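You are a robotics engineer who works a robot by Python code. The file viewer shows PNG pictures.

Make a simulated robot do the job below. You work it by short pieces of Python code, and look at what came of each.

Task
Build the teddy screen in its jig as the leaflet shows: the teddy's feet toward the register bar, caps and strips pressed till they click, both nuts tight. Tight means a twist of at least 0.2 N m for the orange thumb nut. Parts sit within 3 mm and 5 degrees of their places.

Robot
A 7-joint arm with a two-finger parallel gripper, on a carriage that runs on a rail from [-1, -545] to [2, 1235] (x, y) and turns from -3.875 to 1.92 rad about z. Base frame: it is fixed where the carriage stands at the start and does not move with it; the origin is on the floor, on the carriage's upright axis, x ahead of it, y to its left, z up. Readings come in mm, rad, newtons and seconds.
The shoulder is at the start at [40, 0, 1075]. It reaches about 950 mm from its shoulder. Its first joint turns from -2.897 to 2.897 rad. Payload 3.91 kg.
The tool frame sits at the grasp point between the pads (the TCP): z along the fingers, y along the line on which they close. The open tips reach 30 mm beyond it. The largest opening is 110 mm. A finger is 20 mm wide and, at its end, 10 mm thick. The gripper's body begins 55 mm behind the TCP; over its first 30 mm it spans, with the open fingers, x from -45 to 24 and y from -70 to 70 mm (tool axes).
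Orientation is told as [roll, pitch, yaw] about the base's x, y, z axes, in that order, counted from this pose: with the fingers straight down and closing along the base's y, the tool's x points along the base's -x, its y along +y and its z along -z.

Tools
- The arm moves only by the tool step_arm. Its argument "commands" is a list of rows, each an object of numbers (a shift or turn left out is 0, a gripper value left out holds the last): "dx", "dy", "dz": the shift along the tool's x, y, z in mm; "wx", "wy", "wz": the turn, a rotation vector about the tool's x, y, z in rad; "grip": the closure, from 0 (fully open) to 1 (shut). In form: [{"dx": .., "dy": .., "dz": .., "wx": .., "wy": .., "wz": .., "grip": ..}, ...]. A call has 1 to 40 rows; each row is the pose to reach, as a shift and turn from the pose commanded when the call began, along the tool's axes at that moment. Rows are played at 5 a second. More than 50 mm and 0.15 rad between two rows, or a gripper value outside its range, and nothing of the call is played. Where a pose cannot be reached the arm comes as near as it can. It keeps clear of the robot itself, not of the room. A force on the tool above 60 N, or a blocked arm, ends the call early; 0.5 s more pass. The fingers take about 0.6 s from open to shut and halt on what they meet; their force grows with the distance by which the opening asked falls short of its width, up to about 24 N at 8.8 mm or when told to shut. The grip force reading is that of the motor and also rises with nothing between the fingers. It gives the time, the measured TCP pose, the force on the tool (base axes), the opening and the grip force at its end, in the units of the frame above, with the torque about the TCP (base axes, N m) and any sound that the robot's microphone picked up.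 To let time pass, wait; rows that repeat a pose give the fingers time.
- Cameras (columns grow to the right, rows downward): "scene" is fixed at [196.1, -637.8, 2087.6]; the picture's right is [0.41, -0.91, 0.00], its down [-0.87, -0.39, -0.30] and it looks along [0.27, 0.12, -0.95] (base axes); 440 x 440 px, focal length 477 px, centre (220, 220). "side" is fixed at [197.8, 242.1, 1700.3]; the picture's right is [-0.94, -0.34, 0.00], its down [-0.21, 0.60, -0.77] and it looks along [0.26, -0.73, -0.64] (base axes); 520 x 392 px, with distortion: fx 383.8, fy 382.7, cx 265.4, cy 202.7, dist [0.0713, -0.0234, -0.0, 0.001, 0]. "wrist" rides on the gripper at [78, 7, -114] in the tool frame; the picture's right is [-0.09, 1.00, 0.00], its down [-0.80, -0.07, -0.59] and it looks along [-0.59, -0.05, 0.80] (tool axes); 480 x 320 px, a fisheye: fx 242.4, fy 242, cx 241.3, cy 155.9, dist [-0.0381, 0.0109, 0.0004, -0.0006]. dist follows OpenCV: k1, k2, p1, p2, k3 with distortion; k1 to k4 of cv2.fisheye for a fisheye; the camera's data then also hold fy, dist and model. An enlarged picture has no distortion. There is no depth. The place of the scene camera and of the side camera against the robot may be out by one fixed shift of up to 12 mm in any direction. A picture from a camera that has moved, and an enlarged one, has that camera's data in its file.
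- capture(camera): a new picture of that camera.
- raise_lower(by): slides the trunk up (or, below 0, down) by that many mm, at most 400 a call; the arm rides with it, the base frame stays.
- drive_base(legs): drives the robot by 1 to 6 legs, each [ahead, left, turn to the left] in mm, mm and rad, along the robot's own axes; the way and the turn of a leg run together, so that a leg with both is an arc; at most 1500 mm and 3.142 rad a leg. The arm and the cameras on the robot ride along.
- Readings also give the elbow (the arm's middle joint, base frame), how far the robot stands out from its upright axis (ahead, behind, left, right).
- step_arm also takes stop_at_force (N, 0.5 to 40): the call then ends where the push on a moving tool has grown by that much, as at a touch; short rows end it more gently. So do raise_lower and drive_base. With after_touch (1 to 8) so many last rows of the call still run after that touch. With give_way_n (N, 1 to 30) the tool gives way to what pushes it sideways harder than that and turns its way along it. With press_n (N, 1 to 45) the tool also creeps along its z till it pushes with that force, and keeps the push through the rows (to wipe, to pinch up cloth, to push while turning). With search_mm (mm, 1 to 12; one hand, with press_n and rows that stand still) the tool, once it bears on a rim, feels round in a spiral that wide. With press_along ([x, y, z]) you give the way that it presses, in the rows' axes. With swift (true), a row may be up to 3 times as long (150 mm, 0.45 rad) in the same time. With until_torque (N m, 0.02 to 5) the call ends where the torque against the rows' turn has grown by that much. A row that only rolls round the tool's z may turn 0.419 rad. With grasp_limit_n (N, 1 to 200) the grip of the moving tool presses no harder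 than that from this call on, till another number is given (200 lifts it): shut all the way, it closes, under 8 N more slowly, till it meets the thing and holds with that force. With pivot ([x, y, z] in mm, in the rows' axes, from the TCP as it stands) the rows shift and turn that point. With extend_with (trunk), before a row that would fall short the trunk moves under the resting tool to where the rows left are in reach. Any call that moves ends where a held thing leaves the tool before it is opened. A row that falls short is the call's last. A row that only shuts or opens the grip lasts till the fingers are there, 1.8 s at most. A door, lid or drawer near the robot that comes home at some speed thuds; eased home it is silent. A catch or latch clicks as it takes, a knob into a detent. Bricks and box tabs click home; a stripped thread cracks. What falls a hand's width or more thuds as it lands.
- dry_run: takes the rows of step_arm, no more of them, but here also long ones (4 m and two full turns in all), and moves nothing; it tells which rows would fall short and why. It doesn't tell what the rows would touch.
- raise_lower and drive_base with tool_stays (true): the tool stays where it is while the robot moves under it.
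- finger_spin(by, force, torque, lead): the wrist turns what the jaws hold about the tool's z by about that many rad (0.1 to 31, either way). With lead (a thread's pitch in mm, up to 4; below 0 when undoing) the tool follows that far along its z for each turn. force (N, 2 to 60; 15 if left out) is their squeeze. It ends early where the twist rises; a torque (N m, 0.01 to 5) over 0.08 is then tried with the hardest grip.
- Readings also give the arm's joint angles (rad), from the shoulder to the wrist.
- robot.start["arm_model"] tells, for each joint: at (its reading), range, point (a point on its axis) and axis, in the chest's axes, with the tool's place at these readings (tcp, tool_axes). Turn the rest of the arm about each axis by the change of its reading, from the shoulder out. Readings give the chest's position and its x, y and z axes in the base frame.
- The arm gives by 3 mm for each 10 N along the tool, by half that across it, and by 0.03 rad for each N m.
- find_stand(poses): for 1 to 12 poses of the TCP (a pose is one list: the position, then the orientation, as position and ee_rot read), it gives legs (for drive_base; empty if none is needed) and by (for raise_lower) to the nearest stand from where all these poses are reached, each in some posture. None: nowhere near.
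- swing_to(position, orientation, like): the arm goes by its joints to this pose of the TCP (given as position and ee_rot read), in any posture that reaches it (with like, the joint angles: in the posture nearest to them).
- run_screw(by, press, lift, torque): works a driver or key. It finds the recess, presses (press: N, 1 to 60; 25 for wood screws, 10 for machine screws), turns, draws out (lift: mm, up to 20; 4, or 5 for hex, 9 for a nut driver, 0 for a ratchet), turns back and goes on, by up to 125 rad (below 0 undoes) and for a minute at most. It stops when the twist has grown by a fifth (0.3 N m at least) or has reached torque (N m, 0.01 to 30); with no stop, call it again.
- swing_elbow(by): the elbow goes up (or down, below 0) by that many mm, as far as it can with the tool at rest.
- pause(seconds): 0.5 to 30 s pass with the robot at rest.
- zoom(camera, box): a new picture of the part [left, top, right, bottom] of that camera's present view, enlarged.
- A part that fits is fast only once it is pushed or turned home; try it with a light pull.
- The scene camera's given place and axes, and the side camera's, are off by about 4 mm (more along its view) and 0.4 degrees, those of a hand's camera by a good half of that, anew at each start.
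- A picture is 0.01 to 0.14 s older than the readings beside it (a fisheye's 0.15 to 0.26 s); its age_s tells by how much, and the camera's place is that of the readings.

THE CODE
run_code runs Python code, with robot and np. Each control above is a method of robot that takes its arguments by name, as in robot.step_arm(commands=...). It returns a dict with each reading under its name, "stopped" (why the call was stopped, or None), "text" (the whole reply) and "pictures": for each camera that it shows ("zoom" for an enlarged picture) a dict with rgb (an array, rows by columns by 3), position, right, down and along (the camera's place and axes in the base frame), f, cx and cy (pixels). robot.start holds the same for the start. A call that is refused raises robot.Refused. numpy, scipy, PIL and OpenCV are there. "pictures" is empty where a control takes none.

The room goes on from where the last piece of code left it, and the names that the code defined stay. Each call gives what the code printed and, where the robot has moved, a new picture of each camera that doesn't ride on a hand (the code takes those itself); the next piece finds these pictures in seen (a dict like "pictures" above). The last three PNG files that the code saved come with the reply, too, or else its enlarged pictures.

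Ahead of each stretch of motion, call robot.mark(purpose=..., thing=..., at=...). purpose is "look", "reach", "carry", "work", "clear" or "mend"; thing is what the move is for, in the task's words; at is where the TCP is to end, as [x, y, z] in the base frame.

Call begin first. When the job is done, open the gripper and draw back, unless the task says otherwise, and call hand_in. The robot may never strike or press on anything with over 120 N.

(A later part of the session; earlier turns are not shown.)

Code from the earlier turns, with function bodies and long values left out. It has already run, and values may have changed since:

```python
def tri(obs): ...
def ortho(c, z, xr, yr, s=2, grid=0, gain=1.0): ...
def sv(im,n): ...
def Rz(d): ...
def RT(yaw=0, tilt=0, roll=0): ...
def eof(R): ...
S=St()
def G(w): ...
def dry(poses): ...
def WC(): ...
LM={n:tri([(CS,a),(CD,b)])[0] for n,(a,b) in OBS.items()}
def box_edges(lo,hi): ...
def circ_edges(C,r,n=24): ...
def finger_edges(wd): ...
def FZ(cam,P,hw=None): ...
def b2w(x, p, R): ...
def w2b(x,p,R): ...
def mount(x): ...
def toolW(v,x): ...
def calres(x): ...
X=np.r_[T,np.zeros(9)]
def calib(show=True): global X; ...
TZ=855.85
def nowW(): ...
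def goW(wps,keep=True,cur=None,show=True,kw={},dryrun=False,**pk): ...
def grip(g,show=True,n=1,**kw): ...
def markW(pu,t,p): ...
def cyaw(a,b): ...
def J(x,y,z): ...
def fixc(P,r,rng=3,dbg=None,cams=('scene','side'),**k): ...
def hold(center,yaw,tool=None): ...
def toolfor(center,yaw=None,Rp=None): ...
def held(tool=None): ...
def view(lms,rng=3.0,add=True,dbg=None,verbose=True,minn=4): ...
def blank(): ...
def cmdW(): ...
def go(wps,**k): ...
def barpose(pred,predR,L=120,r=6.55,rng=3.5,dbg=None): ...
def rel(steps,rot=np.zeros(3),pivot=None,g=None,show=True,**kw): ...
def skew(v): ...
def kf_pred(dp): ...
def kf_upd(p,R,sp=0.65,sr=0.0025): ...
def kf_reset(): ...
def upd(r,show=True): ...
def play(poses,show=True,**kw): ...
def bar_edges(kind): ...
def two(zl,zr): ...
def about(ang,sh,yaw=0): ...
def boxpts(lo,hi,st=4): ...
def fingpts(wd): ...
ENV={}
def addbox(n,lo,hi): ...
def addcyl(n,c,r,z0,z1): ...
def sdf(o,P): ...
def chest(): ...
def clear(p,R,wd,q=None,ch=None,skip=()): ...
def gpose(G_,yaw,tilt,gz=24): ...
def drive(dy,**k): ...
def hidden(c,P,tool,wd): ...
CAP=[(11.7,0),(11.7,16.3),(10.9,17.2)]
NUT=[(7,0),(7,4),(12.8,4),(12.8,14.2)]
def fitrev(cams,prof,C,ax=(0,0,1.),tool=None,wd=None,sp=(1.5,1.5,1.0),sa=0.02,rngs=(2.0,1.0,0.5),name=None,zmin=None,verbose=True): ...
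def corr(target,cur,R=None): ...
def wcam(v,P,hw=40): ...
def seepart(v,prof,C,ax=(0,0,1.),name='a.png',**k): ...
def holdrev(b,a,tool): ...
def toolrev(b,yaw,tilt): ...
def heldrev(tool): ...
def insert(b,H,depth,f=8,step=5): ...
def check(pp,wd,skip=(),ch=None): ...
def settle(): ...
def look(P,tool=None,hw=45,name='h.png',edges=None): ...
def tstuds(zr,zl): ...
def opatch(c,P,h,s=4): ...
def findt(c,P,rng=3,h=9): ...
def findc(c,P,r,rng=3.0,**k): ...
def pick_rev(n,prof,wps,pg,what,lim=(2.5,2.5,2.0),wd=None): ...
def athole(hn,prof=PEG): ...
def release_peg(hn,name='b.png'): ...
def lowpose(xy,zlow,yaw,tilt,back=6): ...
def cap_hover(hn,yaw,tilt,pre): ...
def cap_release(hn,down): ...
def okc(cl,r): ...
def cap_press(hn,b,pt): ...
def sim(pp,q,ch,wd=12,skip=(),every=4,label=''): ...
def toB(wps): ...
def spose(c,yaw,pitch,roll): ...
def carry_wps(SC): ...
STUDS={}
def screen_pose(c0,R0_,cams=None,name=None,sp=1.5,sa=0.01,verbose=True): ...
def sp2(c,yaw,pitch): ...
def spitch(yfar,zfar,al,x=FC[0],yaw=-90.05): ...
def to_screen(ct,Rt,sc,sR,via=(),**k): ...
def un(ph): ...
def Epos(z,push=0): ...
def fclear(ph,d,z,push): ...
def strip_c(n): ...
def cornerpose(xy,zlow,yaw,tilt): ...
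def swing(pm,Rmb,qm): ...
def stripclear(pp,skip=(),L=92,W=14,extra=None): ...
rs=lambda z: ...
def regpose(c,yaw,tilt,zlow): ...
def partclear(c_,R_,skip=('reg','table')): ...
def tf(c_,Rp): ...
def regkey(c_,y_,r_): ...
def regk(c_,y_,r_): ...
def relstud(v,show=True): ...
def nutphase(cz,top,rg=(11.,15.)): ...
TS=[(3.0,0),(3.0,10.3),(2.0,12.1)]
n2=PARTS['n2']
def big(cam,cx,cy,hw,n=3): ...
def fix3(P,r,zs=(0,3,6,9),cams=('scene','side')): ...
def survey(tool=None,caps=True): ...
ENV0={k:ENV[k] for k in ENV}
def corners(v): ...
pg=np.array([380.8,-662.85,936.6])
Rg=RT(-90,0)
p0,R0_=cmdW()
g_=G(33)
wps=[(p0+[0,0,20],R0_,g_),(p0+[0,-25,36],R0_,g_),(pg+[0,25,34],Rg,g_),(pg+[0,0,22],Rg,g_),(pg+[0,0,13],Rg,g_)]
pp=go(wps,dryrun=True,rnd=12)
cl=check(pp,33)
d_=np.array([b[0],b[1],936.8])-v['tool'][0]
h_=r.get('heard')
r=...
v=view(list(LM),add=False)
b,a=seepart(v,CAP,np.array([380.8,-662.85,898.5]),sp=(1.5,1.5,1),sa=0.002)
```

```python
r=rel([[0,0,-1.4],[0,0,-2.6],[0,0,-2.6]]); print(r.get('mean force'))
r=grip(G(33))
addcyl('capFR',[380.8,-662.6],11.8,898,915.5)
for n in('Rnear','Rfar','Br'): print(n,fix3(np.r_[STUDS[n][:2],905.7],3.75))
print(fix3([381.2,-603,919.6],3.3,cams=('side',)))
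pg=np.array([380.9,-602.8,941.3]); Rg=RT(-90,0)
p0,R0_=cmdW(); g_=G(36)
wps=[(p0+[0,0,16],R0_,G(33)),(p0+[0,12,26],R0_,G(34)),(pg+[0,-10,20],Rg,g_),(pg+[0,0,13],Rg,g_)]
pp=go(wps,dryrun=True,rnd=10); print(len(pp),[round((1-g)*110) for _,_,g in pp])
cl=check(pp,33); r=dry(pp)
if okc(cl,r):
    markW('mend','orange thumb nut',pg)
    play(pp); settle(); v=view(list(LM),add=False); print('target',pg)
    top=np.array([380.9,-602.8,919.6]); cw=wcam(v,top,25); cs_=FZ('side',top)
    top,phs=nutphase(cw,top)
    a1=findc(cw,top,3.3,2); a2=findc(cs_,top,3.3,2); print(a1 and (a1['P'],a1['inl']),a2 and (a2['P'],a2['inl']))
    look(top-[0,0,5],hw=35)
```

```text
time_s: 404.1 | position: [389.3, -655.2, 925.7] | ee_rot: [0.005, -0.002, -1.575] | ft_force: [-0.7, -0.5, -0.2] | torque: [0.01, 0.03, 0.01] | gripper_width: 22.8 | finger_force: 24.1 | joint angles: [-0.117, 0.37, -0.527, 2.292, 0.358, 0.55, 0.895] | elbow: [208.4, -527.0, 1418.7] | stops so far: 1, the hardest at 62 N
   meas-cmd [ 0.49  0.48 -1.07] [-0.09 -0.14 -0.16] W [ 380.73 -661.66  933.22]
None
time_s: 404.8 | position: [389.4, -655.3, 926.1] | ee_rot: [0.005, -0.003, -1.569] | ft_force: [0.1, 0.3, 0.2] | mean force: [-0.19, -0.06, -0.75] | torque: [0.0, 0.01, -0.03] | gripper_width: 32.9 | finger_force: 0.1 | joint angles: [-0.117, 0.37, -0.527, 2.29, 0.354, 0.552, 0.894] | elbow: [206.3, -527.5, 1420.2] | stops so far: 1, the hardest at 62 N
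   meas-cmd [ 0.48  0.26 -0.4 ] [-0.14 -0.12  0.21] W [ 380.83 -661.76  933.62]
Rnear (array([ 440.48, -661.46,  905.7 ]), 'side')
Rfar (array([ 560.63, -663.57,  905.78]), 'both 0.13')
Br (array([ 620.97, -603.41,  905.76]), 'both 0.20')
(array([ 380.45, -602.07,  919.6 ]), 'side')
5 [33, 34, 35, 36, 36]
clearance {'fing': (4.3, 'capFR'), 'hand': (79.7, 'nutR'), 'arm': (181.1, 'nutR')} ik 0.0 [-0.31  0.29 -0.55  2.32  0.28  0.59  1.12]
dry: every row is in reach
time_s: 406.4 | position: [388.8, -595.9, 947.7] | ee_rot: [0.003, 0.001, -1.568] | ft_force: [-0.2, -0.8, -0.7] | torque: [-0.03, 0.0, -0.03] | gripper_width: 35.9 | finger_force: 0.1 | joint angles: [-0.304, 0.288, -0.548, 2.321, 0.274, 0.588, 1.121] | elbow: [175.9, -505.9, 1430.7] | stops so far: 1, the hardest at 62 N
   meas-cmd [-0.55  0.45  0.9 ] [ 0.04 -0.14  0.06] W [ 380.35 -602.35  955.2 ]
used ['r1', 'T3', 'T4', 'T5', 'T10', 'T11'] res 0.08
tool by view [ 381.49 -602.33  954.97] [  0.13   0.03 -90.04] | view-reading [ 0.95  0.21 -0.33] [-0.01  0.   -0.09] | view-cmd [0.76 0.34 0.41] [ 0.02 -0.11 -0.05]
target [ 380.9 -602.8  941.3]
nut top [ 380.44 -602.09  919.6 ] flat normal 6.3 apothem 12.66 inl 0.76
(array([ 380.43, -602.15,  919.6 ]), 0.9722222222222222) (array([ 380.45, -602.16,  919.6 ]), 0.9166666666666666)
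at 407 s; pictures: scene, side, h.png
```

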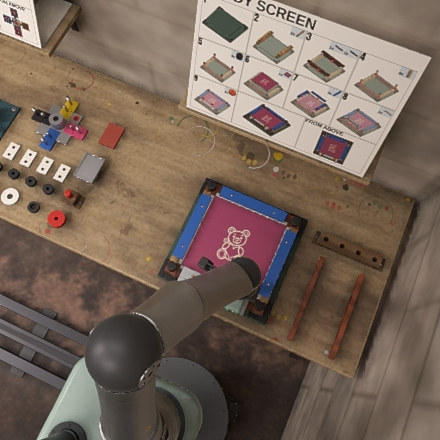

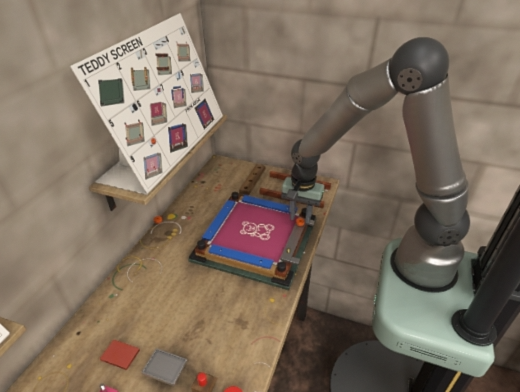

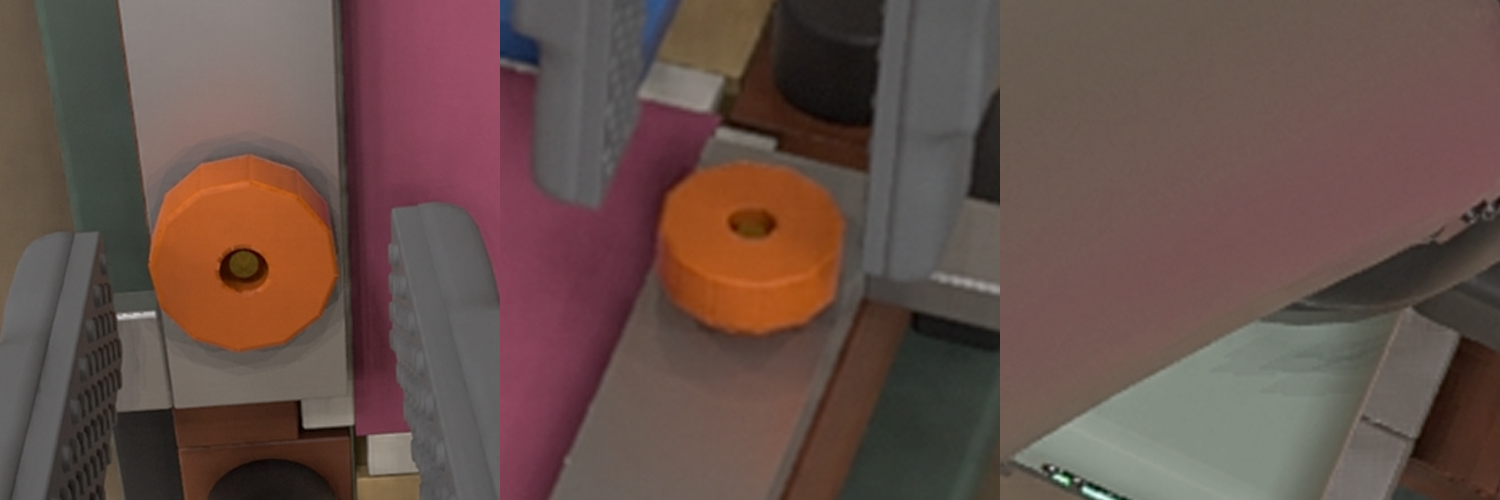

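```python
d_=np.array([top[0],top[1],941.0])-v['tool'][0]; print(d_)
r=rel([d_*[1,1,.3],d_*[1,1,.7],d_],rot=[0,0,np.radians(6.3)],stop_at_force=3)
def spin(by,torque=0.3):
    r=robot.finger_spin(by=by,force=15,torque=torque,lead=1.0); print(r['text']); upd(r,False); kf_reset(); S.g=G(r['gripper_width']); return r
r=spin(3.0)
v=view(list(LM),add=False)
cw=wcam(v,top,25); top,phs=nutphase(cw,top)
look(top-[0,0,5],hw=35)
```

```text
[ -1.05   0.24 -13.97]
time_s: 407.9 | position: [388.3, -595.6, 931.7] | ee_rot: [0.003, 0.0, -1.454] | ft_force: [-0.9, -0.4, 0.8] | torque: [0.04, -0.03, 0.01] | gripper_width: 35.9 | finger_force: 0.0 | joint angles: [-0.255, 0.319, -0.497, 2.334, 0.298, 0.543, 0.983] | elbow: [188.0, -506.7, 1427.8] | stops so far: 1, the hardest at 62 N
   meas-cmd [ 0.17  0.38 -1.39] [-0.02 -0.12  0.28] W [ 379.84 -602.05  939.2 ]
time_s: 424.7
position: [388.9, -594.7, 932.9]
ee_rot: [0.0, 0.0, -2.361]
ft_force: [0.5, -0.2, 0.3]
mean force: [0.62, 0.12, -0.02]
torque: [0.0, 0.02, 0.0]
gripper_width: 40.1
finger_force: 0.1
joint angles: [-0.445, 0.361, -0.71, 2.334, 0.438, 0.572, 1.761]
elbow: [194.5, -480.9, 1421.2]
trunk travel left (down, up): [-522.0, 68.0]
robot x, y, heading: [-0.4, -528.5, 0.009]
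stands out: [476.0, 209.0, 1976.0, 226.0]
chest position: [-2.3, -530.0, 1076.7]
chest axes: [[1.0, 0.0076, 0.0], [-0.0076, 1.0, 0.0], [0.0, 0.0, 1.0]]
stops so far: 1, the hardest at 62 N
fingers rolled: 3.002
strokes: 3
['stops so far: 1, the hardest at 62 N', 'fingers rolled: 3.002', 'strokes: 3']
tool by view [ 380.44 -601.15  940.4 ] [  -0.01   -0.04 -135.38] | view-reading [0. 0. 0.] [0. 0. 0.] | view-cmd [0. 0. 0.] [0. 0. 0.]
nut top [ 380.34 -601.87  919.6 ] flat normal 5.3 apothem 12.62 inl 0.75
at 425 s; pictures: scene, side, h.png
```

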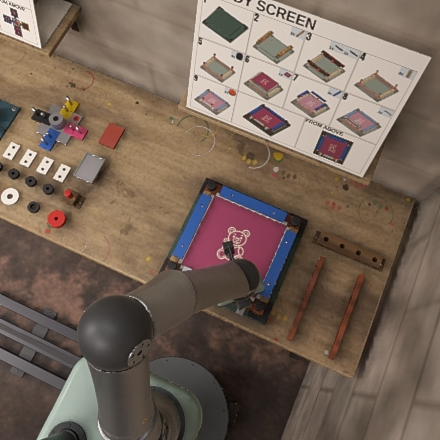

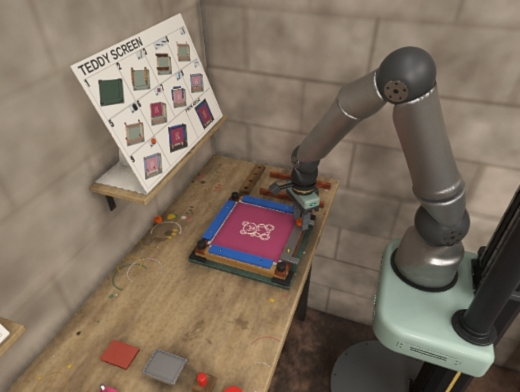

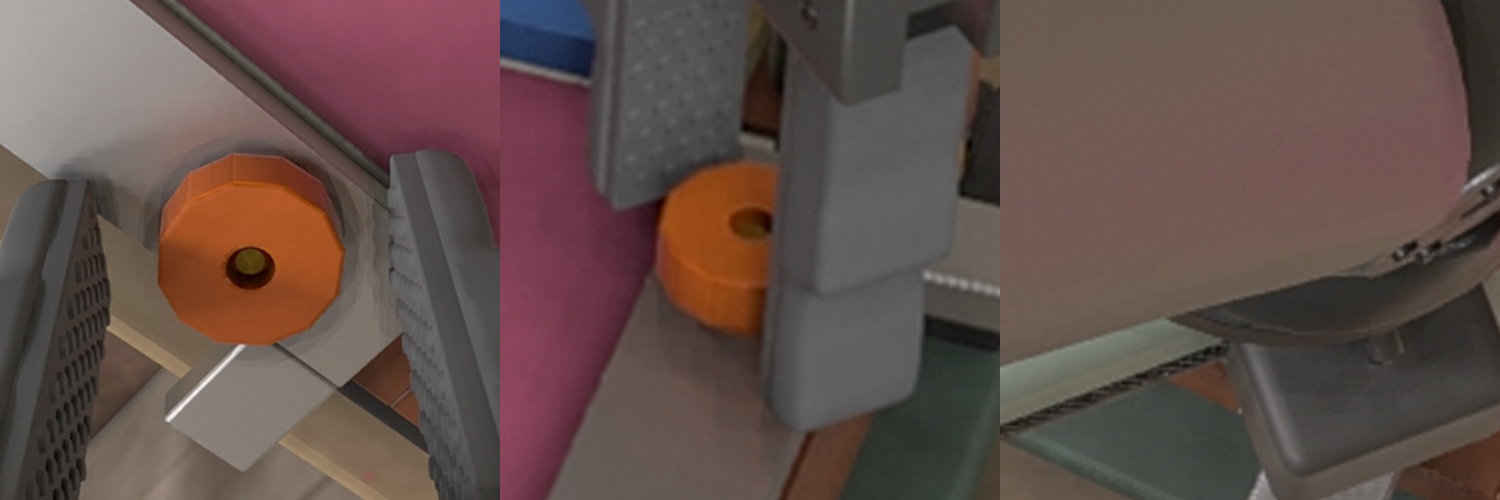

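```python
print(S.g)
cur=np.degrees(eof(v['tool'][1]))[2]; dyaw=(phs-cur+15)%30-15; print(dyaw)
dd=np.r_[top[:2]-v['tool'][0][:2],0.3]*[1,1,1]; print(dd)
play([(S.cp+dd*k,Rz(dyaw*k)@S.cR,G(34)) for k in(.5,1)])
r=grip(1.0); t0=np.array(r['torque']); R_start=S.cR.copy(); y0=r['ee_rot'][2]
r=robot.step_arm(commands=[dict(wz=0.015*k,grip=1.0) for k in range(1,21)],until_torque=0.3); print(r['text']); upd(r,False); kf_reset()
print('turned',r['ee_rot'][2]-y0,'torque',r['torque'])
v=view(list(LM),add=False)
cw=wcam(v,top,25); top,phs=nutphase(cw,top)
look(top-[0,0,5],hw=35)
```

```text
0.6354545454545455
-9.30645891710941
[-0.1  -0.72  0.3 ]
time_s: 425.5 | position: [388.9, -594.7, 932.9] | ee_rot: [0.0, 0.001, -2.529] | ft_force: [0.2, 0.7, -0.6] | torque: [-0.01, 0.01, 0.03] | gripper_width: 33.9 | finger_force: 0.0 | joint angles: [-0.478, 0.372, -0.75, 2.334, 0.469, 0.581, 1.899] | elbow: [197.1, -476.2, 1422.0] | stops so far: 1, the hardest at 62 N
   meas-cmd [ 0.1   0.72 -0.3 ] [ 0.03 -0.05 -0.32] W [ 380.44 -601.15  940.4 ]
time_s: 426.0 | position: [389.1, -594.8, 932.9] | ee_rot: [0.0, 0.001, -2.529] | ft_force: [-0.1, -0.1, -0.6] | mean force: [0.43, -0.13, 0.14] | torque: [0.04, 0.01, 0.0] | gripper_width: 24.1 | finger_force: 24.0 | joint angles: [-0.478, 0.374, -0.75, 2.334, 0.469, 0.581, 1.899] | elbow: [197.1, -476.2, 1422.0] | stops so far: 1, the hardest at 62 N
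   meas-cmd [ 0.24  0.23 -0.14] [ 0.02 -0.03 -0.19] W [ 380.64 -601.25  940.4 ]
time_s: 429.1
position: [388.9, -594.9, 932.9]
ee_rot: [-0.001, -0.003, -2.66]
ft_force: [0.5, -0.5, 0.1]
torque: [0.12, 0.01, -0.01]
gripper_width: 23.3
finger_force: 23.8
joint angles: [-0.508, 0.384, -0.784, 2.332, 0.49, 0.59, 2.011]
elbow: [199.0, -470.1, 1418.6]
joints allow a turn about the tool's z of: [1.571, -6.283]
trunk travel left (down, up): [-522.0, 68.0]
robot x, y, heading: [-0.4, -528.5, 0.009]
stands out: [488.0, 209.0, 1976.0, 226.0]
chest position: [-2.3, -530.0, 1076.7]
chest axes: [[1.0, 0.0076, 0.0], [-0.0076, 1.0, 0.0], [0.0, 0.0, 1.0]]
stops so far: 1, the hardest at 62 N
stopped in row 10: the torque grew by the amount asked; the commanded pose is now the measured one
['stops so far: 1, the hardest at 62 N', 'stopped in row 10: the torque grew by the amount asked; the commanded pose is now the measured one']
turned -0.13100000000000023 torque [0.12, 0.01, -0.01]
tool by view [ 380.44 -601.35  940.4 ] [  -0.06   -0.21 -152.51] | view-reading [0. 0. 0.] [0. 0. 0.] | view-cmd [0. 0. 0.] [0. 0. 0.]
nut top [ 380.17 -601.24  919.6 ] flat normal 5.1 apothem 12.68 inl 0.54
at 429 s; pictures: scene, side, h.png
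```

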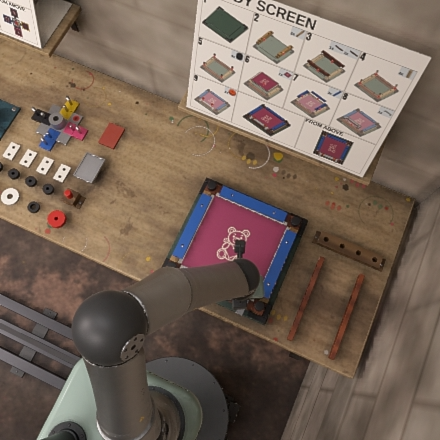

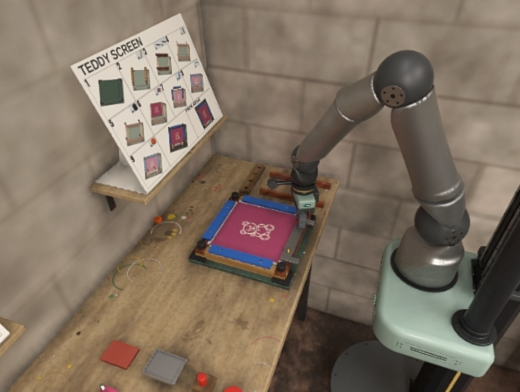

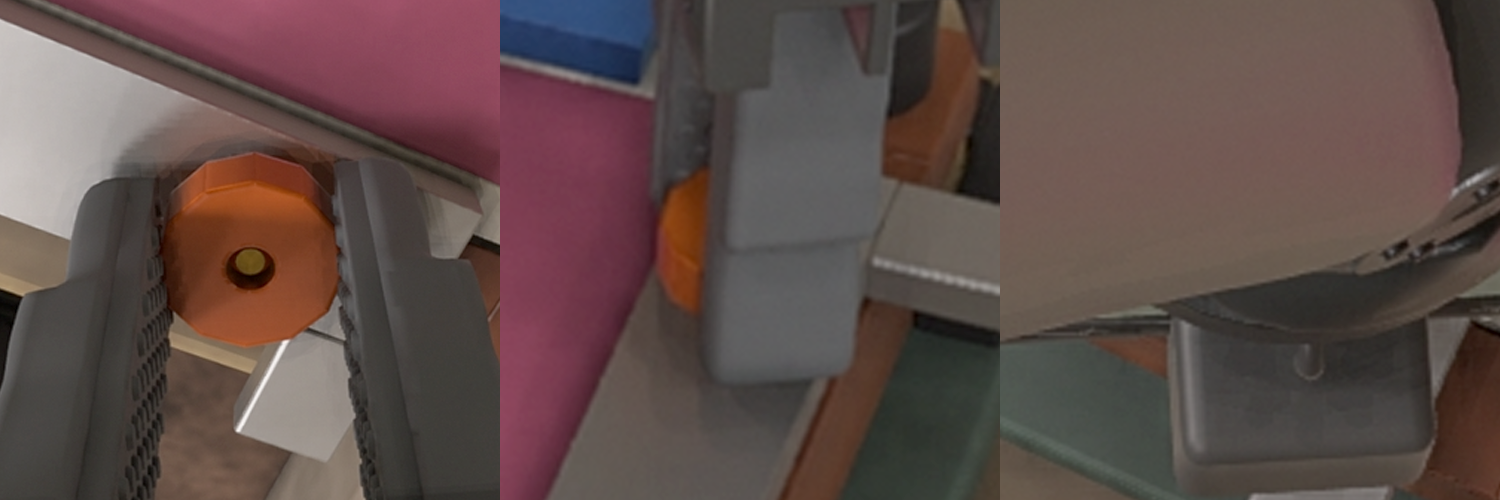

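```python
markW('clear','orange thumb nut',nowW()[0]+[0,0,30])
r=grip(G(38)); print(S.g,S.r['gripper_width'])
addcyl('nutR',[380.4,-602],13.2,905.8,920)
pg,Rg=lowpose(n2[:2],TZ+2.2,0,42,back=5)
p0,R0_=cmdW(); g_=G(38)
wps=[(p0+[0,0,26],R0_,g_),(p0+[25,6,44],RT(-140,0),g_),(np.array([520,-560,985.]),RT(-70,4),g_),(np.array([660,-520,975.]),RT(-5,18),G(36)),(pg+[-75,0,58],RT(0,36),G(36))]
pp=go(wps,dryrun=True,rnd=14); print(len(pp),[round((1-g)*110) for _,_,g in pp])
for p,R,g in pp[:4]: print(b2w(X,p,R)[0])
cl=check(pp,38); r=dry(pp)
if okc(cl,r) and S.r['gripper_width']>36 and max(g for _,_,g in pp)<0.7:
    markW('reach','orange thumb nut',pg)
    play(pp); settle(); v=view(list(LM),add=False)
    H=survey(caps=False)
    look(n2,hw=45)
```

```text
time_s: 429.7 | position: [389.0, -594.9, 932.9] | ee_rot: [-0.001, -0.003, -2.66] | ft_force: [-0.5, 0.3, 0.2] | mean force: [0.34, 0.28, -0.41] | torque: [0.01, 0.01, 0.03] | gripper_width: 38.3 | finger_force: 0.0 | joint angles: [-0.508, 0.384, -0.784, 2.332, 0.49, 0.59, 2.011] | elbow: [199.0, -470.1, 1418.6] | stops so far: 1, the hardest at 62 N
   meas-cmd [0.1 0.  0. ] [0. 0. 0.] W [ 380.54 -601.35  940.4 ]
0.6545454545454545 38.3
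26 [38, 38, 38, 38, 38, 38, 38, 38, 38, 38, 38, 38, 38, 38, 38, 37, 37, 37, 37, 36, 36, 36, 36, 36, 36, 36]
[ 380.44 -601.35  949.61]
[ 382.75 -600.8   967.75]
[ 396.55 -597.49  978.  ]
[ 410.24 -593.87  984.43]
clearance {'fing': (5.2, 'nutR'), 'hand': (15.3, 'shelf'), 'arm': (18.6, 'shelf')} ik 0.0 [-0.08  0.78 -0.06  1.53  0.06  0.2  -0.  ]
dry: every row is in reach
time_s: 435.4 | position: [743.9, -504.6, 937.3] | ee_rot: [-0.004, -0.629, 0.003] | ft_force: [0.0, -0.5, 0.2] | torque: [0.0, 0.0, -0.03] | gripper_width: 35.8 | finger_force: 0.0 | joint angles: [-0.077, 0.782, -0.061, 1.536, 0.044, 0.199, 0.012] | elbow: [329.8, -507.0, 1318.6] | stops so far: 1, the hardest at 62 N
   meas-cmd [ 0.44  0.42 -0.49] [-0.21 -0.   -0.07] W [ 735.6  -511.69  944.55]
used ['T5', 'T6', 'T7', 'T9', 'T10', 'T11', 'T13'] res 0.11
tool by view [ 734.38 -511.28  945.06] [ -0.19 -36.02   0.13] | view-reading [-1.23  0.21  0.61] [ 0.06 -0.02  0.03] | view-cmd [-1.12  0.54  0.43] [-0.06 -0.03  0.04]
Lnear (array([ 442.01, -422.05,  905.7 ]), 'side')
Lfar (array([ 562.98, -423.46,  904.45]), 'both 0.40')
Bl (array([ 621.21, -483.24,  905.7 ]), 'side')
Br (array([ 620.97, -603.42,  905.79]), 'both 0.21')
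Rfar (array([ 560.61, -663.6 ,  905.72]), 'both 0.17')
Rnear (array([ 440.68, -662.08,  905.48]), 'both 0.18')
at 436 s; pictures: scene, side, h.png
```

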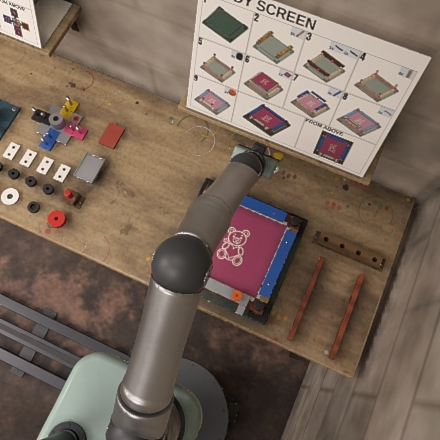

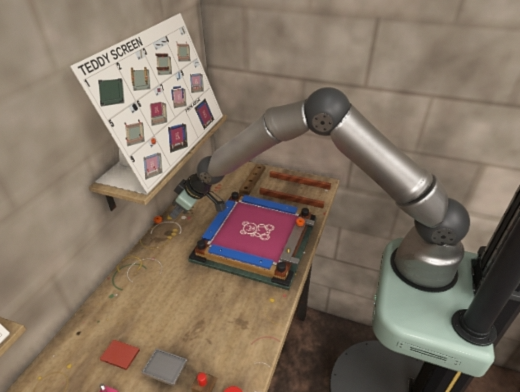

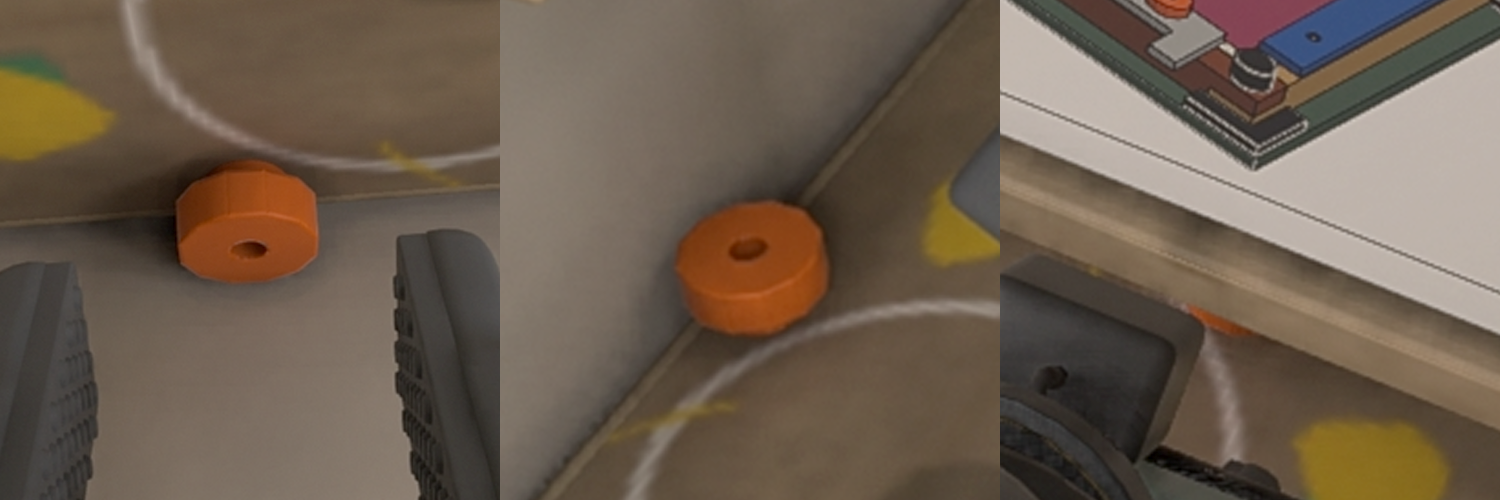

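```python
cw=wcam(v,n2,25); cs_=FZ('side',n2)
a1=findc(cw,n2,3.3,2.5); a2=findc(cs_,n2,3.3,2); print(a1 and (a1['P'],a1['inl']),a2 and (a2['P'],a2['inl']))
if a1 and a2: print(tri([(cw,a1['uv']),(cs_,a2['uv'])]))
b,a=fitrev([cw,cs_],NUT,np.r_[n2[:2],TZ+.1],tool=v['tool'],sp=(1.5,1.5,.2),sa=0.001,name='a.png')
t2,ph2=nutphase(cw,n2.copy())
sv(np.hstack([ortho(wcam(v,np.array([838,-560,TZ]),30),TZ,(820,860),(-590,-540),s=10,grid=5,gain=1.6),ortho(FZ('side',np.array([838,-560,TZ])),TZ,(820,860),(-590,-540),s=10,grid=5,gain=1.6)]),'b.png')
wps=[(pg+[-36,0,30],RT(0,41),G(36)),(pg+[-12,0,10],Rg,G(36))]
pp=go(wps,dryrun=True,rnd=10,v=22,acc=9); print(len(pp))
q=sim(pp,S.r['joint angles'],chest(),36); r=dry(pp)
```

```text
(array([ 827.13, -512.14,  870.05]), 0.7638888888888888) (array([ 827.36, -512.19,  870.05]), 0.8194444444444444)
(array([ 827.34, -512.18,  869.99]), array([0.06, 0.06]))
fit bottom [ 827.15 -512.2   855.87] axis lean deg [ 0. -0.] n [135, 143] med [0.11, 0.1]
nut top [ 827.1  -512.15  870.05] flat normal 27.2 apothem 12.56 inl 0.67
6
 0 [-0.08  0.8  -0.06  1.52  0.04  0.19  0.01] e 0.000 dq 0.02 elb [ 336. -508. 1314.]
 4 [-0.07  0.98 -0.05  1.33  0.05  0.11  0.01] e 0.000 dq 0.05 elb [ 373. -508. 1258.]
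 5 [-0.07  0.99 -0.05  1.31  0.05  0.11  0.01] e 0.000 dq 0.02 elb [ 375. -509. 1254.]
 {'fing': (8.1, 'n2'), 'hand': (16.3, 'shelf'), 'arm': (10.8, 'shelf')}
dry: every row is in reach
at 436 s; pictures: scene, side, a.png, b.png
```

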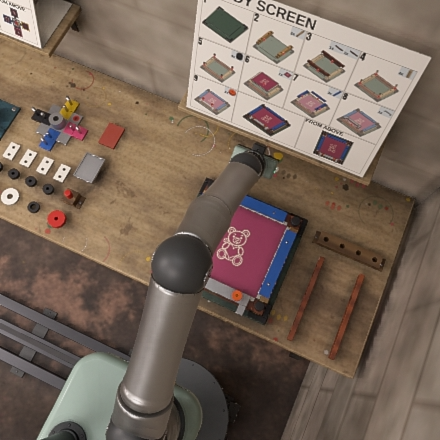

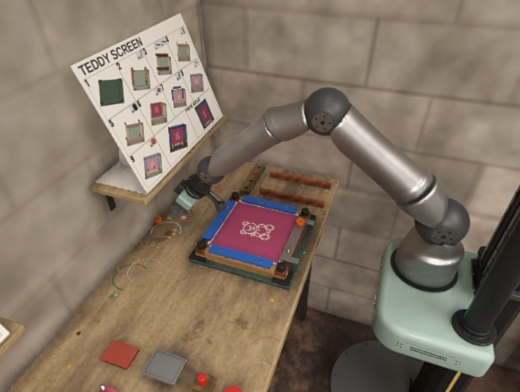

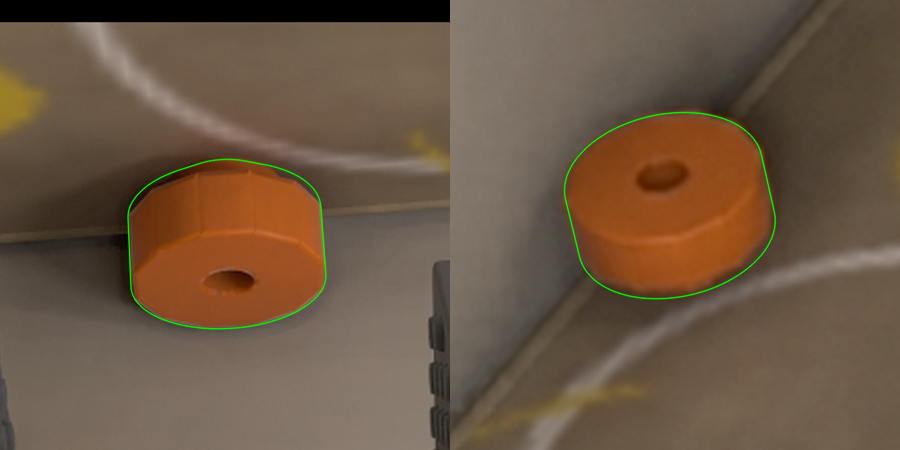

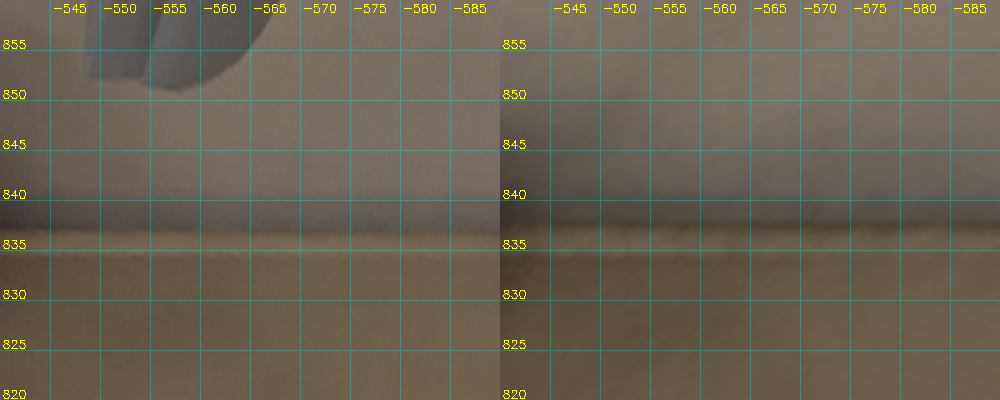

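```python
n2=np.array([827.15,-512.17,870.05])
pg,Rg=lowpose(n2[:2],TZ+2.2,0,42,back=5)
play(pp); settle(); v=view(list(LM),add=False); print('target',pg, pg-v['tool'][0])
cw=wcam(v,n2,25)
b,a=fitrev([cw],NUT,np.r_[n2[:2],TZ+.1],tool=v['tool'],sp=(2.5,2.5,.05),sa=0.001)
print(clear(*v['tool'],36,S.r['joint angles']))
look(n2,hw=45)
```

```text
time_s: 437.5 | position: [804.6, -504.0, 890.1] | ee_rot: [0.0, -0.736, 0.009] | ft_force: [0.5, -0.1, 0.4] | torque: [0.02, 0.03, -0.02] | gripper_width: 35.8 | finger_force: 0.0 | joint angles: [-0.061, 0.983, -0.047, 1.328, 0.044, 0.098, 0.009] | elbow: [375.7, -509.0, 1257.3] | stops so far: 1, the hardest at 62 N
   meas-cmd [-1.89  0.89  0.27] [-0.02 -0.13  0.41] W [ 796.28 -511.22  897.31]
used ['T6', 'T7', 'T9', 'T11', 'T13'] res 0.1
tool by view [ 795.14 -511.17  897.01] [ -0.1  -42.12   0.39] | view-reading [-0.94 -0.06 -0.2 ] [-0.05  0.01 -0.09] | view-cmd [-2.12  0.36 -0.19] [-0.07 -0.09  0.19]
target [ 810.42 -512.17  887.04] [15.28 -1.   -9.98]
fit bottom [ 827.02 -512.26  855.95] axis lean deg [-0. -0.] n [135] med [0.06]
({'fing': (8.6, 'n2'), 'hand': (15.3, 'SB'), 'arm': (19.5, 'shelf')}, array([-0.07,  0.98, -0.05,  1.33,  0.04,  0.1 ,  0.01]), np.float64(7.696940783786287e-05))
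at 438 s; pictures: scene, side, h.png
```

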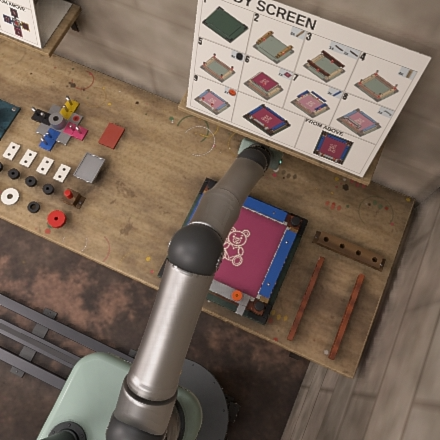

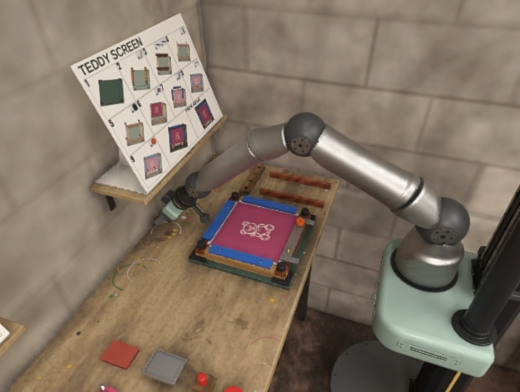

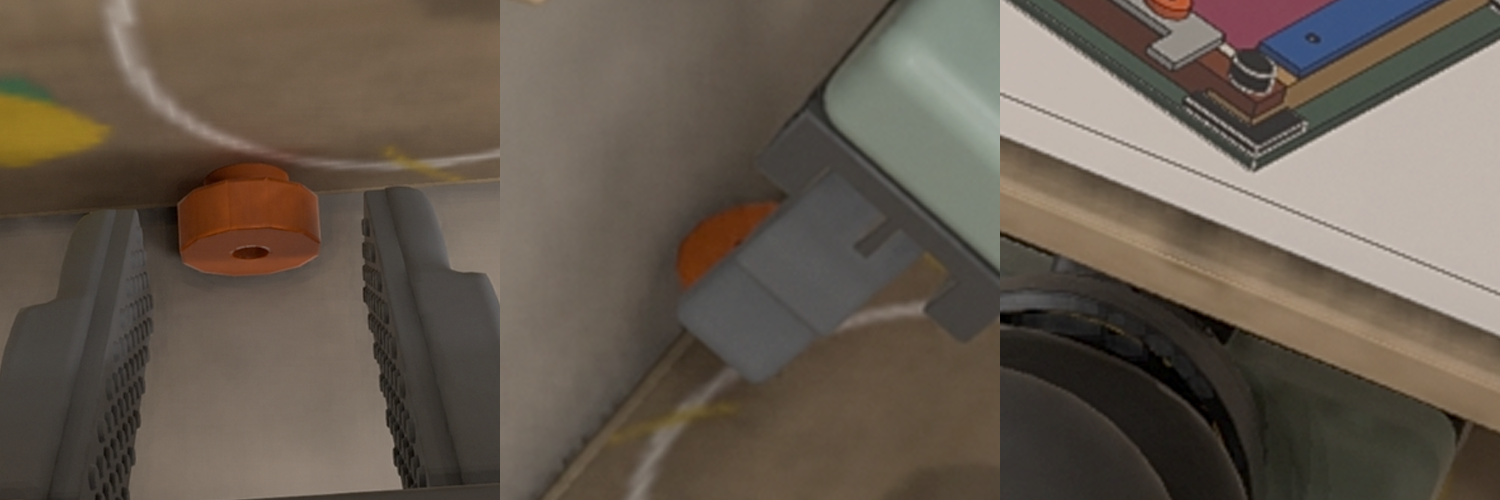

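```python
d_=pg-v['tool'][0]+[-0.6,0,0]
r=rel([d_*.3,d_*.6,d_*.85,d_],stop_at_force=3)
settle(); v=view(list(LM),add=False); e=pg-v['tool'][0]; print('left',e)
if np.abs(e).max()<2.2 and not r['stopped']:
    r=grip(1.0)
    v=view(list(LM),add=False)
    b,a=fitrev([wcam(v,n2,25)],NUT,np.r_[n2[:2],TZ+.1],tool=v['tool'],sp=(1.5,1.5,.05),sa=0.001,name='a.png')
    holdrev((n2[0],b[1],TZ+.1),(0,0,1),v['tool']); print(S.hp)
look(n2,hw=35)
```

```text
time_s: 439.3 | position: [819.4, -504.0, 881.9] | ee_rot: [0.0, -0.736, 0.009] | ft_force: [-0.8, -0.7, 1.1] | torque: [0.01, -0.02, 0.0] | gripper_width: 35.8 | finger_force: 0.1 | joint angles: [-0.056, 1.035, -0.045, 1.243, 0.044, 0.129, 0.007] | elbow: [383.6, -509.1, 1239.9] | stops so far: 1, the hardest at 62 N
   meas-cmd [-0.87  1.31  1.88] [-0.02 -0.1   0.28] W [ 811.07 -511.25  889.1 ]
tool by view [ 811.17 -511.25  889.2 ] [ -0.03 -42.13   0.43] | view-reading [0. 0. 0.] [0. 0. 0.] | view-cmd [-0.48  0.79  1.3 ] [-0.02 -0.07  0.21]
left [-0.75 -0.92 -2.17]
time_s: 440.4 | position: [819.4, -504.0, 882.0] | ee_rot: [0.0, -0.736, 0.009] | ft_force: [0.3, 0.3, 0.1] | mean force: [-0.07, -0.01, -0.07] | torque: [-0.01, 0.01, 0.03] | gripper_width: 24.7 | finger_force: 23.9 | joint angles: [-0.056, 1.035, -0.045, 1.244, 0.044, 0.129, 0.007] | elbow: [383.6, -509.1, 1239.9] | stops so far: 1, the hardest at 62 N
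   meas-cmd [-0.58  0.79  1.3 ] [-0.02 -0.07  0.21] W [ 811.07 -511.25  889.2 ]
tool by view [ 811.07 -511.25  889.2 ] [ -0.03 -42.13   0.43] | view-reading [0. 0. 0.] [0. 0. 0.] | view-cmd [-0.58  0.79  1.3 ] [-0.02 -0.07  0.21]
fit bottom [ 826.85 -511.24  857.45] axis lean deg [-0. -0.] n [92] med [0.05]
[10.38 -0.1  35.45]
at 440 s; pictures: scene, side, a.png, h.png
```

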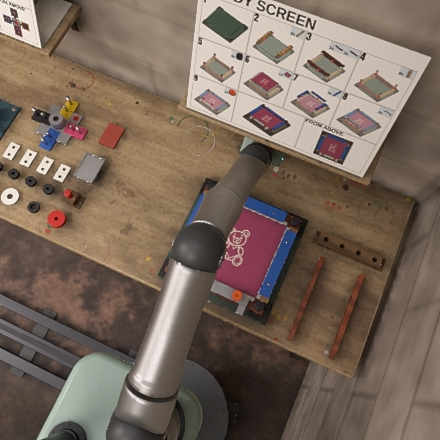

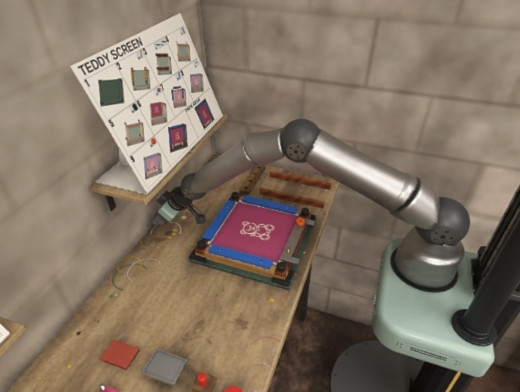

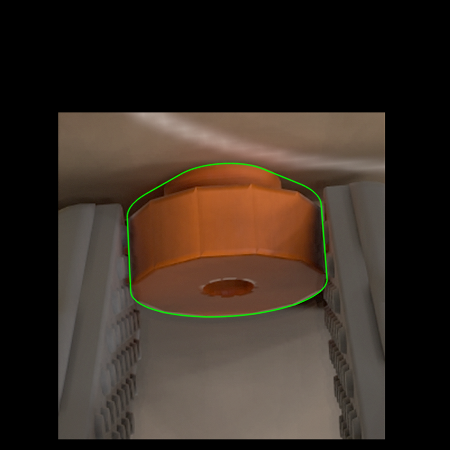

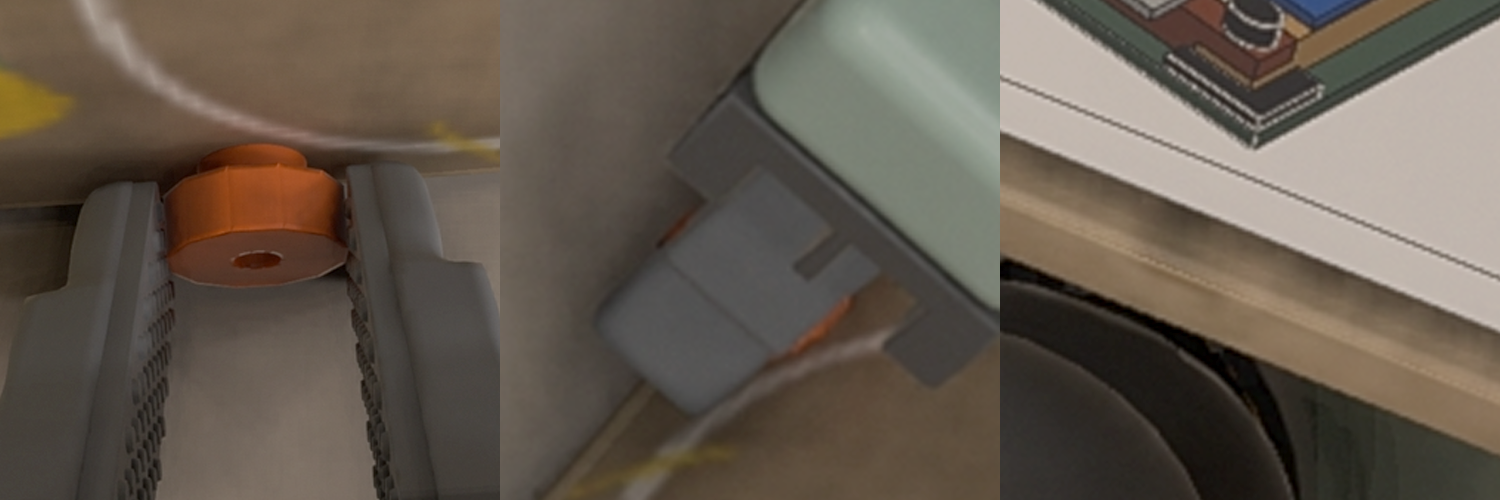

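```python
holdrev((827.3,-511.24,857.45),(0,0,1),v['tool']); print(S.hp,S.ha,S.g)
ENV.pop('n2')
P=np.array([381.3,-482.7,905.75]); cams=[FZ('side',P+[0,0,6])]
b,a=fitrev(cams,TS,P,sp=(1.,1.,.1),sa=0.002,name='a.png')
for n in('Lnear','Lfar','Bl','Br','Rnear','Rfar'): print(n,fix3(np.r_[STUDS[n][:2],905.7],3.75,zs=(0,)))
print('nutR',fix3([380.4,-602,919.6],3.3,zs=(0,)))
TL=np.array([381.2,-482.3,917.7])
ph,Rh=toolrev(TL+[0,0,7],80,42.1); print(ph,np.degrees(eof(Rh)))
p0,R0_=cmdW()
wps=[(p0+[-4,0,6],R0_,1.),(p0+[-14,0,13],R0_,1.),(pg+[-36,0,30],RT(0,41),1.),(pg+[-75,0,58],RT(0,36),1.),(np.array([640,-505,975.]),RT(12,27),1.),(np.array([480,-495,978.]),RT(58,36),1.),(ph+[12,0,16],Rh,1.),(ph+[0,0,6],Rh,1.),(ph,Rh,1.)]
pp=go(wps,dryrun=True,rnd=14,v=34,acc=9); print(len(pp))
q=sim(pp,S.r['joint angles'],chest(),25,every=2); r=dry(pp)
print([round(min(float(sdf(o,(b2w(X,p,R)[0]+b2w(X,p,R)[1]@S.hp)[None]).min()) for n,o in ENV.items()),1) for p,R,_ in pp])
```

```text
[ 9.27 -0.1  34.43] [-0.67 -0.   -0.74] 1.0
fit bottom [ 381.62 -481.37  905.75] axis lean deg [-0.  0.] n [49] med [0.1]
Lnear (array([ 443.06, -421.88,  906.01]), 'both 1.10')
Lfar (array([ 561.97, -422.37,  905.7 ]), 'side')
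Bl (array([ 621.21, -483.24,  905.7 ]), 'side')
Br (array([ 620.98, -603.41,  905.79]), 'both 0.21')
Rnear (array([ 440.67, -662.07,  905.49]), 'both 0.17')
Rfar (array([ 560.67, -663.6 ,  905.56]), 'both 0.17')
nutR (array([ 380.32, -601.71,  919.44]), 'both 0.18')
[ 378.27 -498.26  956.45] [ -0.03 -42.13  80.02]
20
 0 [-0.06  1.02 -0.05  1.26  0.04  0.13  0.01] e 0.000 dq 0.01 elb [ 381. -510. 1243.]
 2 [-0.07  0.92 -0.05  1.4   0.05  0.11  0.01] e 0.000 dq 0.08 elb [ 362. -509. 1278.]
 4 [-0.06  0.76 -0.03  1.56  0.04  0.21 -0.01] e 0.000 dq 0.08 elb [ 327. -513. 1325.]
 6 [ 0.05  0.63  0.11  1.72  0.01  0.29 -0.14] e 0.000 dq 0.08 elb [ 291. -539. 1362.]
 8 [ 0.28  0.54  0.35  1.89  0.03  0.27 -0.4 ] e 0.000 dq 0.17 elb [ 258. -580. 1385.]
 10 [ 0.63  0.54  0.7   2.04  0.05  0.24 -0.73] e 0.000 dq 0.18 elb [ 229. -640. 1388.]
 12 [ 0.93  0.6   0.99  2.16  0.01  0.26 -0.99] e 0.000 dq 0.14 elb [ 201. -697. 1379.]
 14 [ 1.16  0.7   1.18  2.26 -0.06  0.34 -1.21] e 0.000 dq 0.11 elb [ 172. -750. 1359.]
 16 [ 1.32  0.81  1.29  2.34 -0.13  0.47 -1.39] e 0.000 dq 0.09 elb [ 143. -796. 1330.]
 18 [ 1.36  0.85  1.29  2.39 -0.16  0.46 -1.45] e 0.000 dq 0.02 elb [ 135. -809. 1319.]
 19 [ 1.35  0.86  1.28  2.4  -0.17  0.46 -1.45] e 0.000 dq 0.01 elb [ 137. -810. 1317.]
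 {'fing': (5.3, 'wall'), 'hand': (14.7, 'SB'), 'arm': (11.2, 'shelf')}
dry: every row is in reach
[4.7, 13.5, 26.2, 43.5, 58.5, 67.5, 46.9, 35.1, 35.0, 38.0, 44.3, 45.0, 45.7, 46.5, 45.7, 44.5, 33.0, 19.4, 10.1, 6.5]
at 440 s; pictures: scene, side, a.png
```

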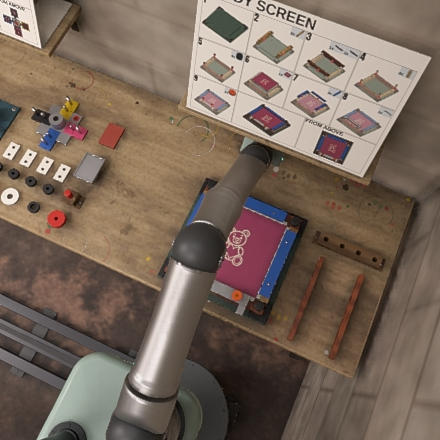

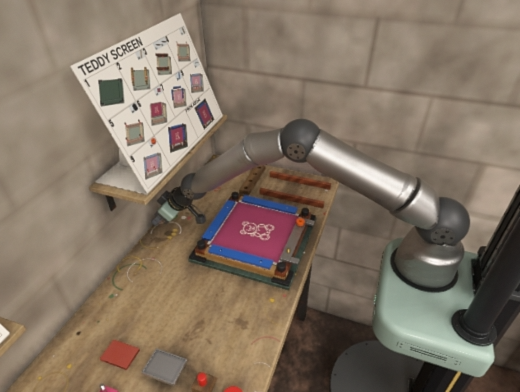

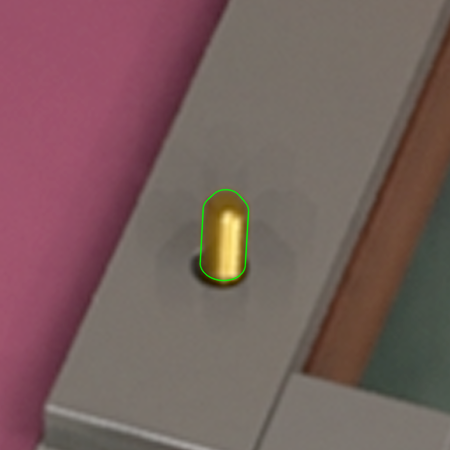

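```python
TL=np.array([381.5,-481.7,917.7]); addcyl('ts1',TL[:2],3,898,918.2)
opts={}
for hd,mid in((-75,[(-12,27),(-55,36)]),(-80,[(-8,20),(-55,20)]),(85,[(8,16),(70,14)])):
    ph,Rh=toolrev(TL+[0,0,7],hd,42.1)
    wps=[(p0+[-4,0,6],R0_,1.),(p0+[-14,0,13],R0_,1.),(pg+[-36,0,30],RT(0,41),1.),(pg+[-75,0,58],RT(0,36),1.),(np.array([635,-500,978.]),RT(*mid[0]),1.),(np.array([480,-485,982.]),RT(*mid[1]),1.),(ph+[12,0,16],Rh,1.),(ph+[0,0,6],Rh,1.),(ph,Rh,1.)]
    pp=go(wps,dryrun=True,rnd=14,v=34,acc=9); print(hd,len(pp))
    q=sim(pp,S.r['joint angles'],chest(),25,every=4); r=dry(pp); opts[hd]=(pp,ph,Rh)
    print(min([round(min(float(sdf(o,(b2w(X,p,R)[0]+b2w(X,p,R)[1]@S.hp)[None]).min()) for n,o in ENV.items()),1) for p,R,_ in pp[3:-3]]))
```

```text
-75 19
 0 [-0.06  1.02 -0.05  1.26  0.04  0.13  0.01] e 0.000 dq 0.01 elb [ 381. -510. 1243.]
 4 [-0.11  0.76 -0.09  1.57  0.05  0.21  0.04] e 0.000 dq 0.08 elb [ 324. -501. 1327.]
 8 [-0.57  0.56 -0.52  1.89  0.05  0.31  0.49] e 0.000 dq 0.19 elb [ 242. -422. 1381.]
 12 [-1.23  0.68 -1.1   2.14  0.08  0.4   1.12] e 0.000 dq 0.13 elb [ 155. -304. 1361.]
 16 [-1.59  0.9  -1.29  2.27  0.2   0.67  1.54] e 0.000 dq 0.06 elb [  68. -226. 1305.]
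 18 [-1.59  0.91 -1.26  2.3   0.22  0.65  1.55] e 0.000 dq 0.01 elb [  66. -222. 1300.]
 {'fing': (5.4, 'wall'), 'hand': (14.7, 'SB'), 'arm': (11.6, 'shelf')}
dry: every row is in reach
35.9
-80 21
 0 [-0.06  1.02 -0.05  1.26  0.04  0.13  0.01] e 0.000 dq 0.01 elb [ 381. -510. 1243.]
 4 [-0.1   0.76 -0.08  1.56  0.05  0.24  0.03] e 0.000 dq 0.08 elb [ 325. -504. 1327.]
 8 [-0.35  0.55 -0.31  1.8   0.05  0.49  0.37] e 0.000 dq 0.17 elb [ 257. -461. 1382.]
 12 [-0.79  0.47 -0.68  2.05 -0.02  0.53  1.03] e 0.000 dq 0.16 elb [ 193. -406. 1403.]
 16 [-1.33  0.62 -1.04  2.2  -0.14  0.65  1.72] e 0.000 dq 0.15 elb [ 127. -310. 1376.]
 20 [-1.46  0.74 -1.08  2.26 -0.1   0.7   1.92] e 0.000 dq 0.01 elb [ 101. -265. 1344.]
 {'fing': (5.4, 'wall'), 'hand': (14.7, 'SB'), 'arm': (11.6, 'shelf')}
dry: every row is in reach
30.4
85 23
 0 [-0.06  1.02 -0.05  1.26  0.04  0.13  0.01] e 0.000 dq 0.01 elb [ 381. -510. 1243.]
 4 [-0.07  0.76 -0.04  1.55  0.04  0.25 -0.  ] e 0.000 dq 0.09 elb [ 326. -511. 1326.]
 8 [ 0.04  0.57  0.11  1.72  0.01  0.58 -0.25] e 0.000 dq 0.14 elb [ 274. -534. 1377.]
 12 [ 0.28  0.46  0.36  1.93  0.03  0.58 -0.8 ] e 0.000 dq 0.13 elb [ 235. -572. 1401.]
 16 [ 0.59  0.4   0.64  2.13  0.16  0.6  -1.4 ] e 0.000 dq 0.22 elb [ 197. -610. 1414.]
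 20 [ 1.13  0.57  0.99  2.33  0.46  0.61 -2.08] e 0.000 dq 0.08 elb [ 162. -719. 1384.]
 22 [ 1.13  0.6   0.98  2.36  0.45  0.58 -2.1 ] e 0.000 dq 0.01 elb [ 165. -727. 1378.]
 {'fing': (5.4, 'wall'), 'hand': (14.7, 'SB'), 'arm': (11.6, 'shelf')}
dry: every row is in reach
30.0
at 440 s; pictures: scene, side
```

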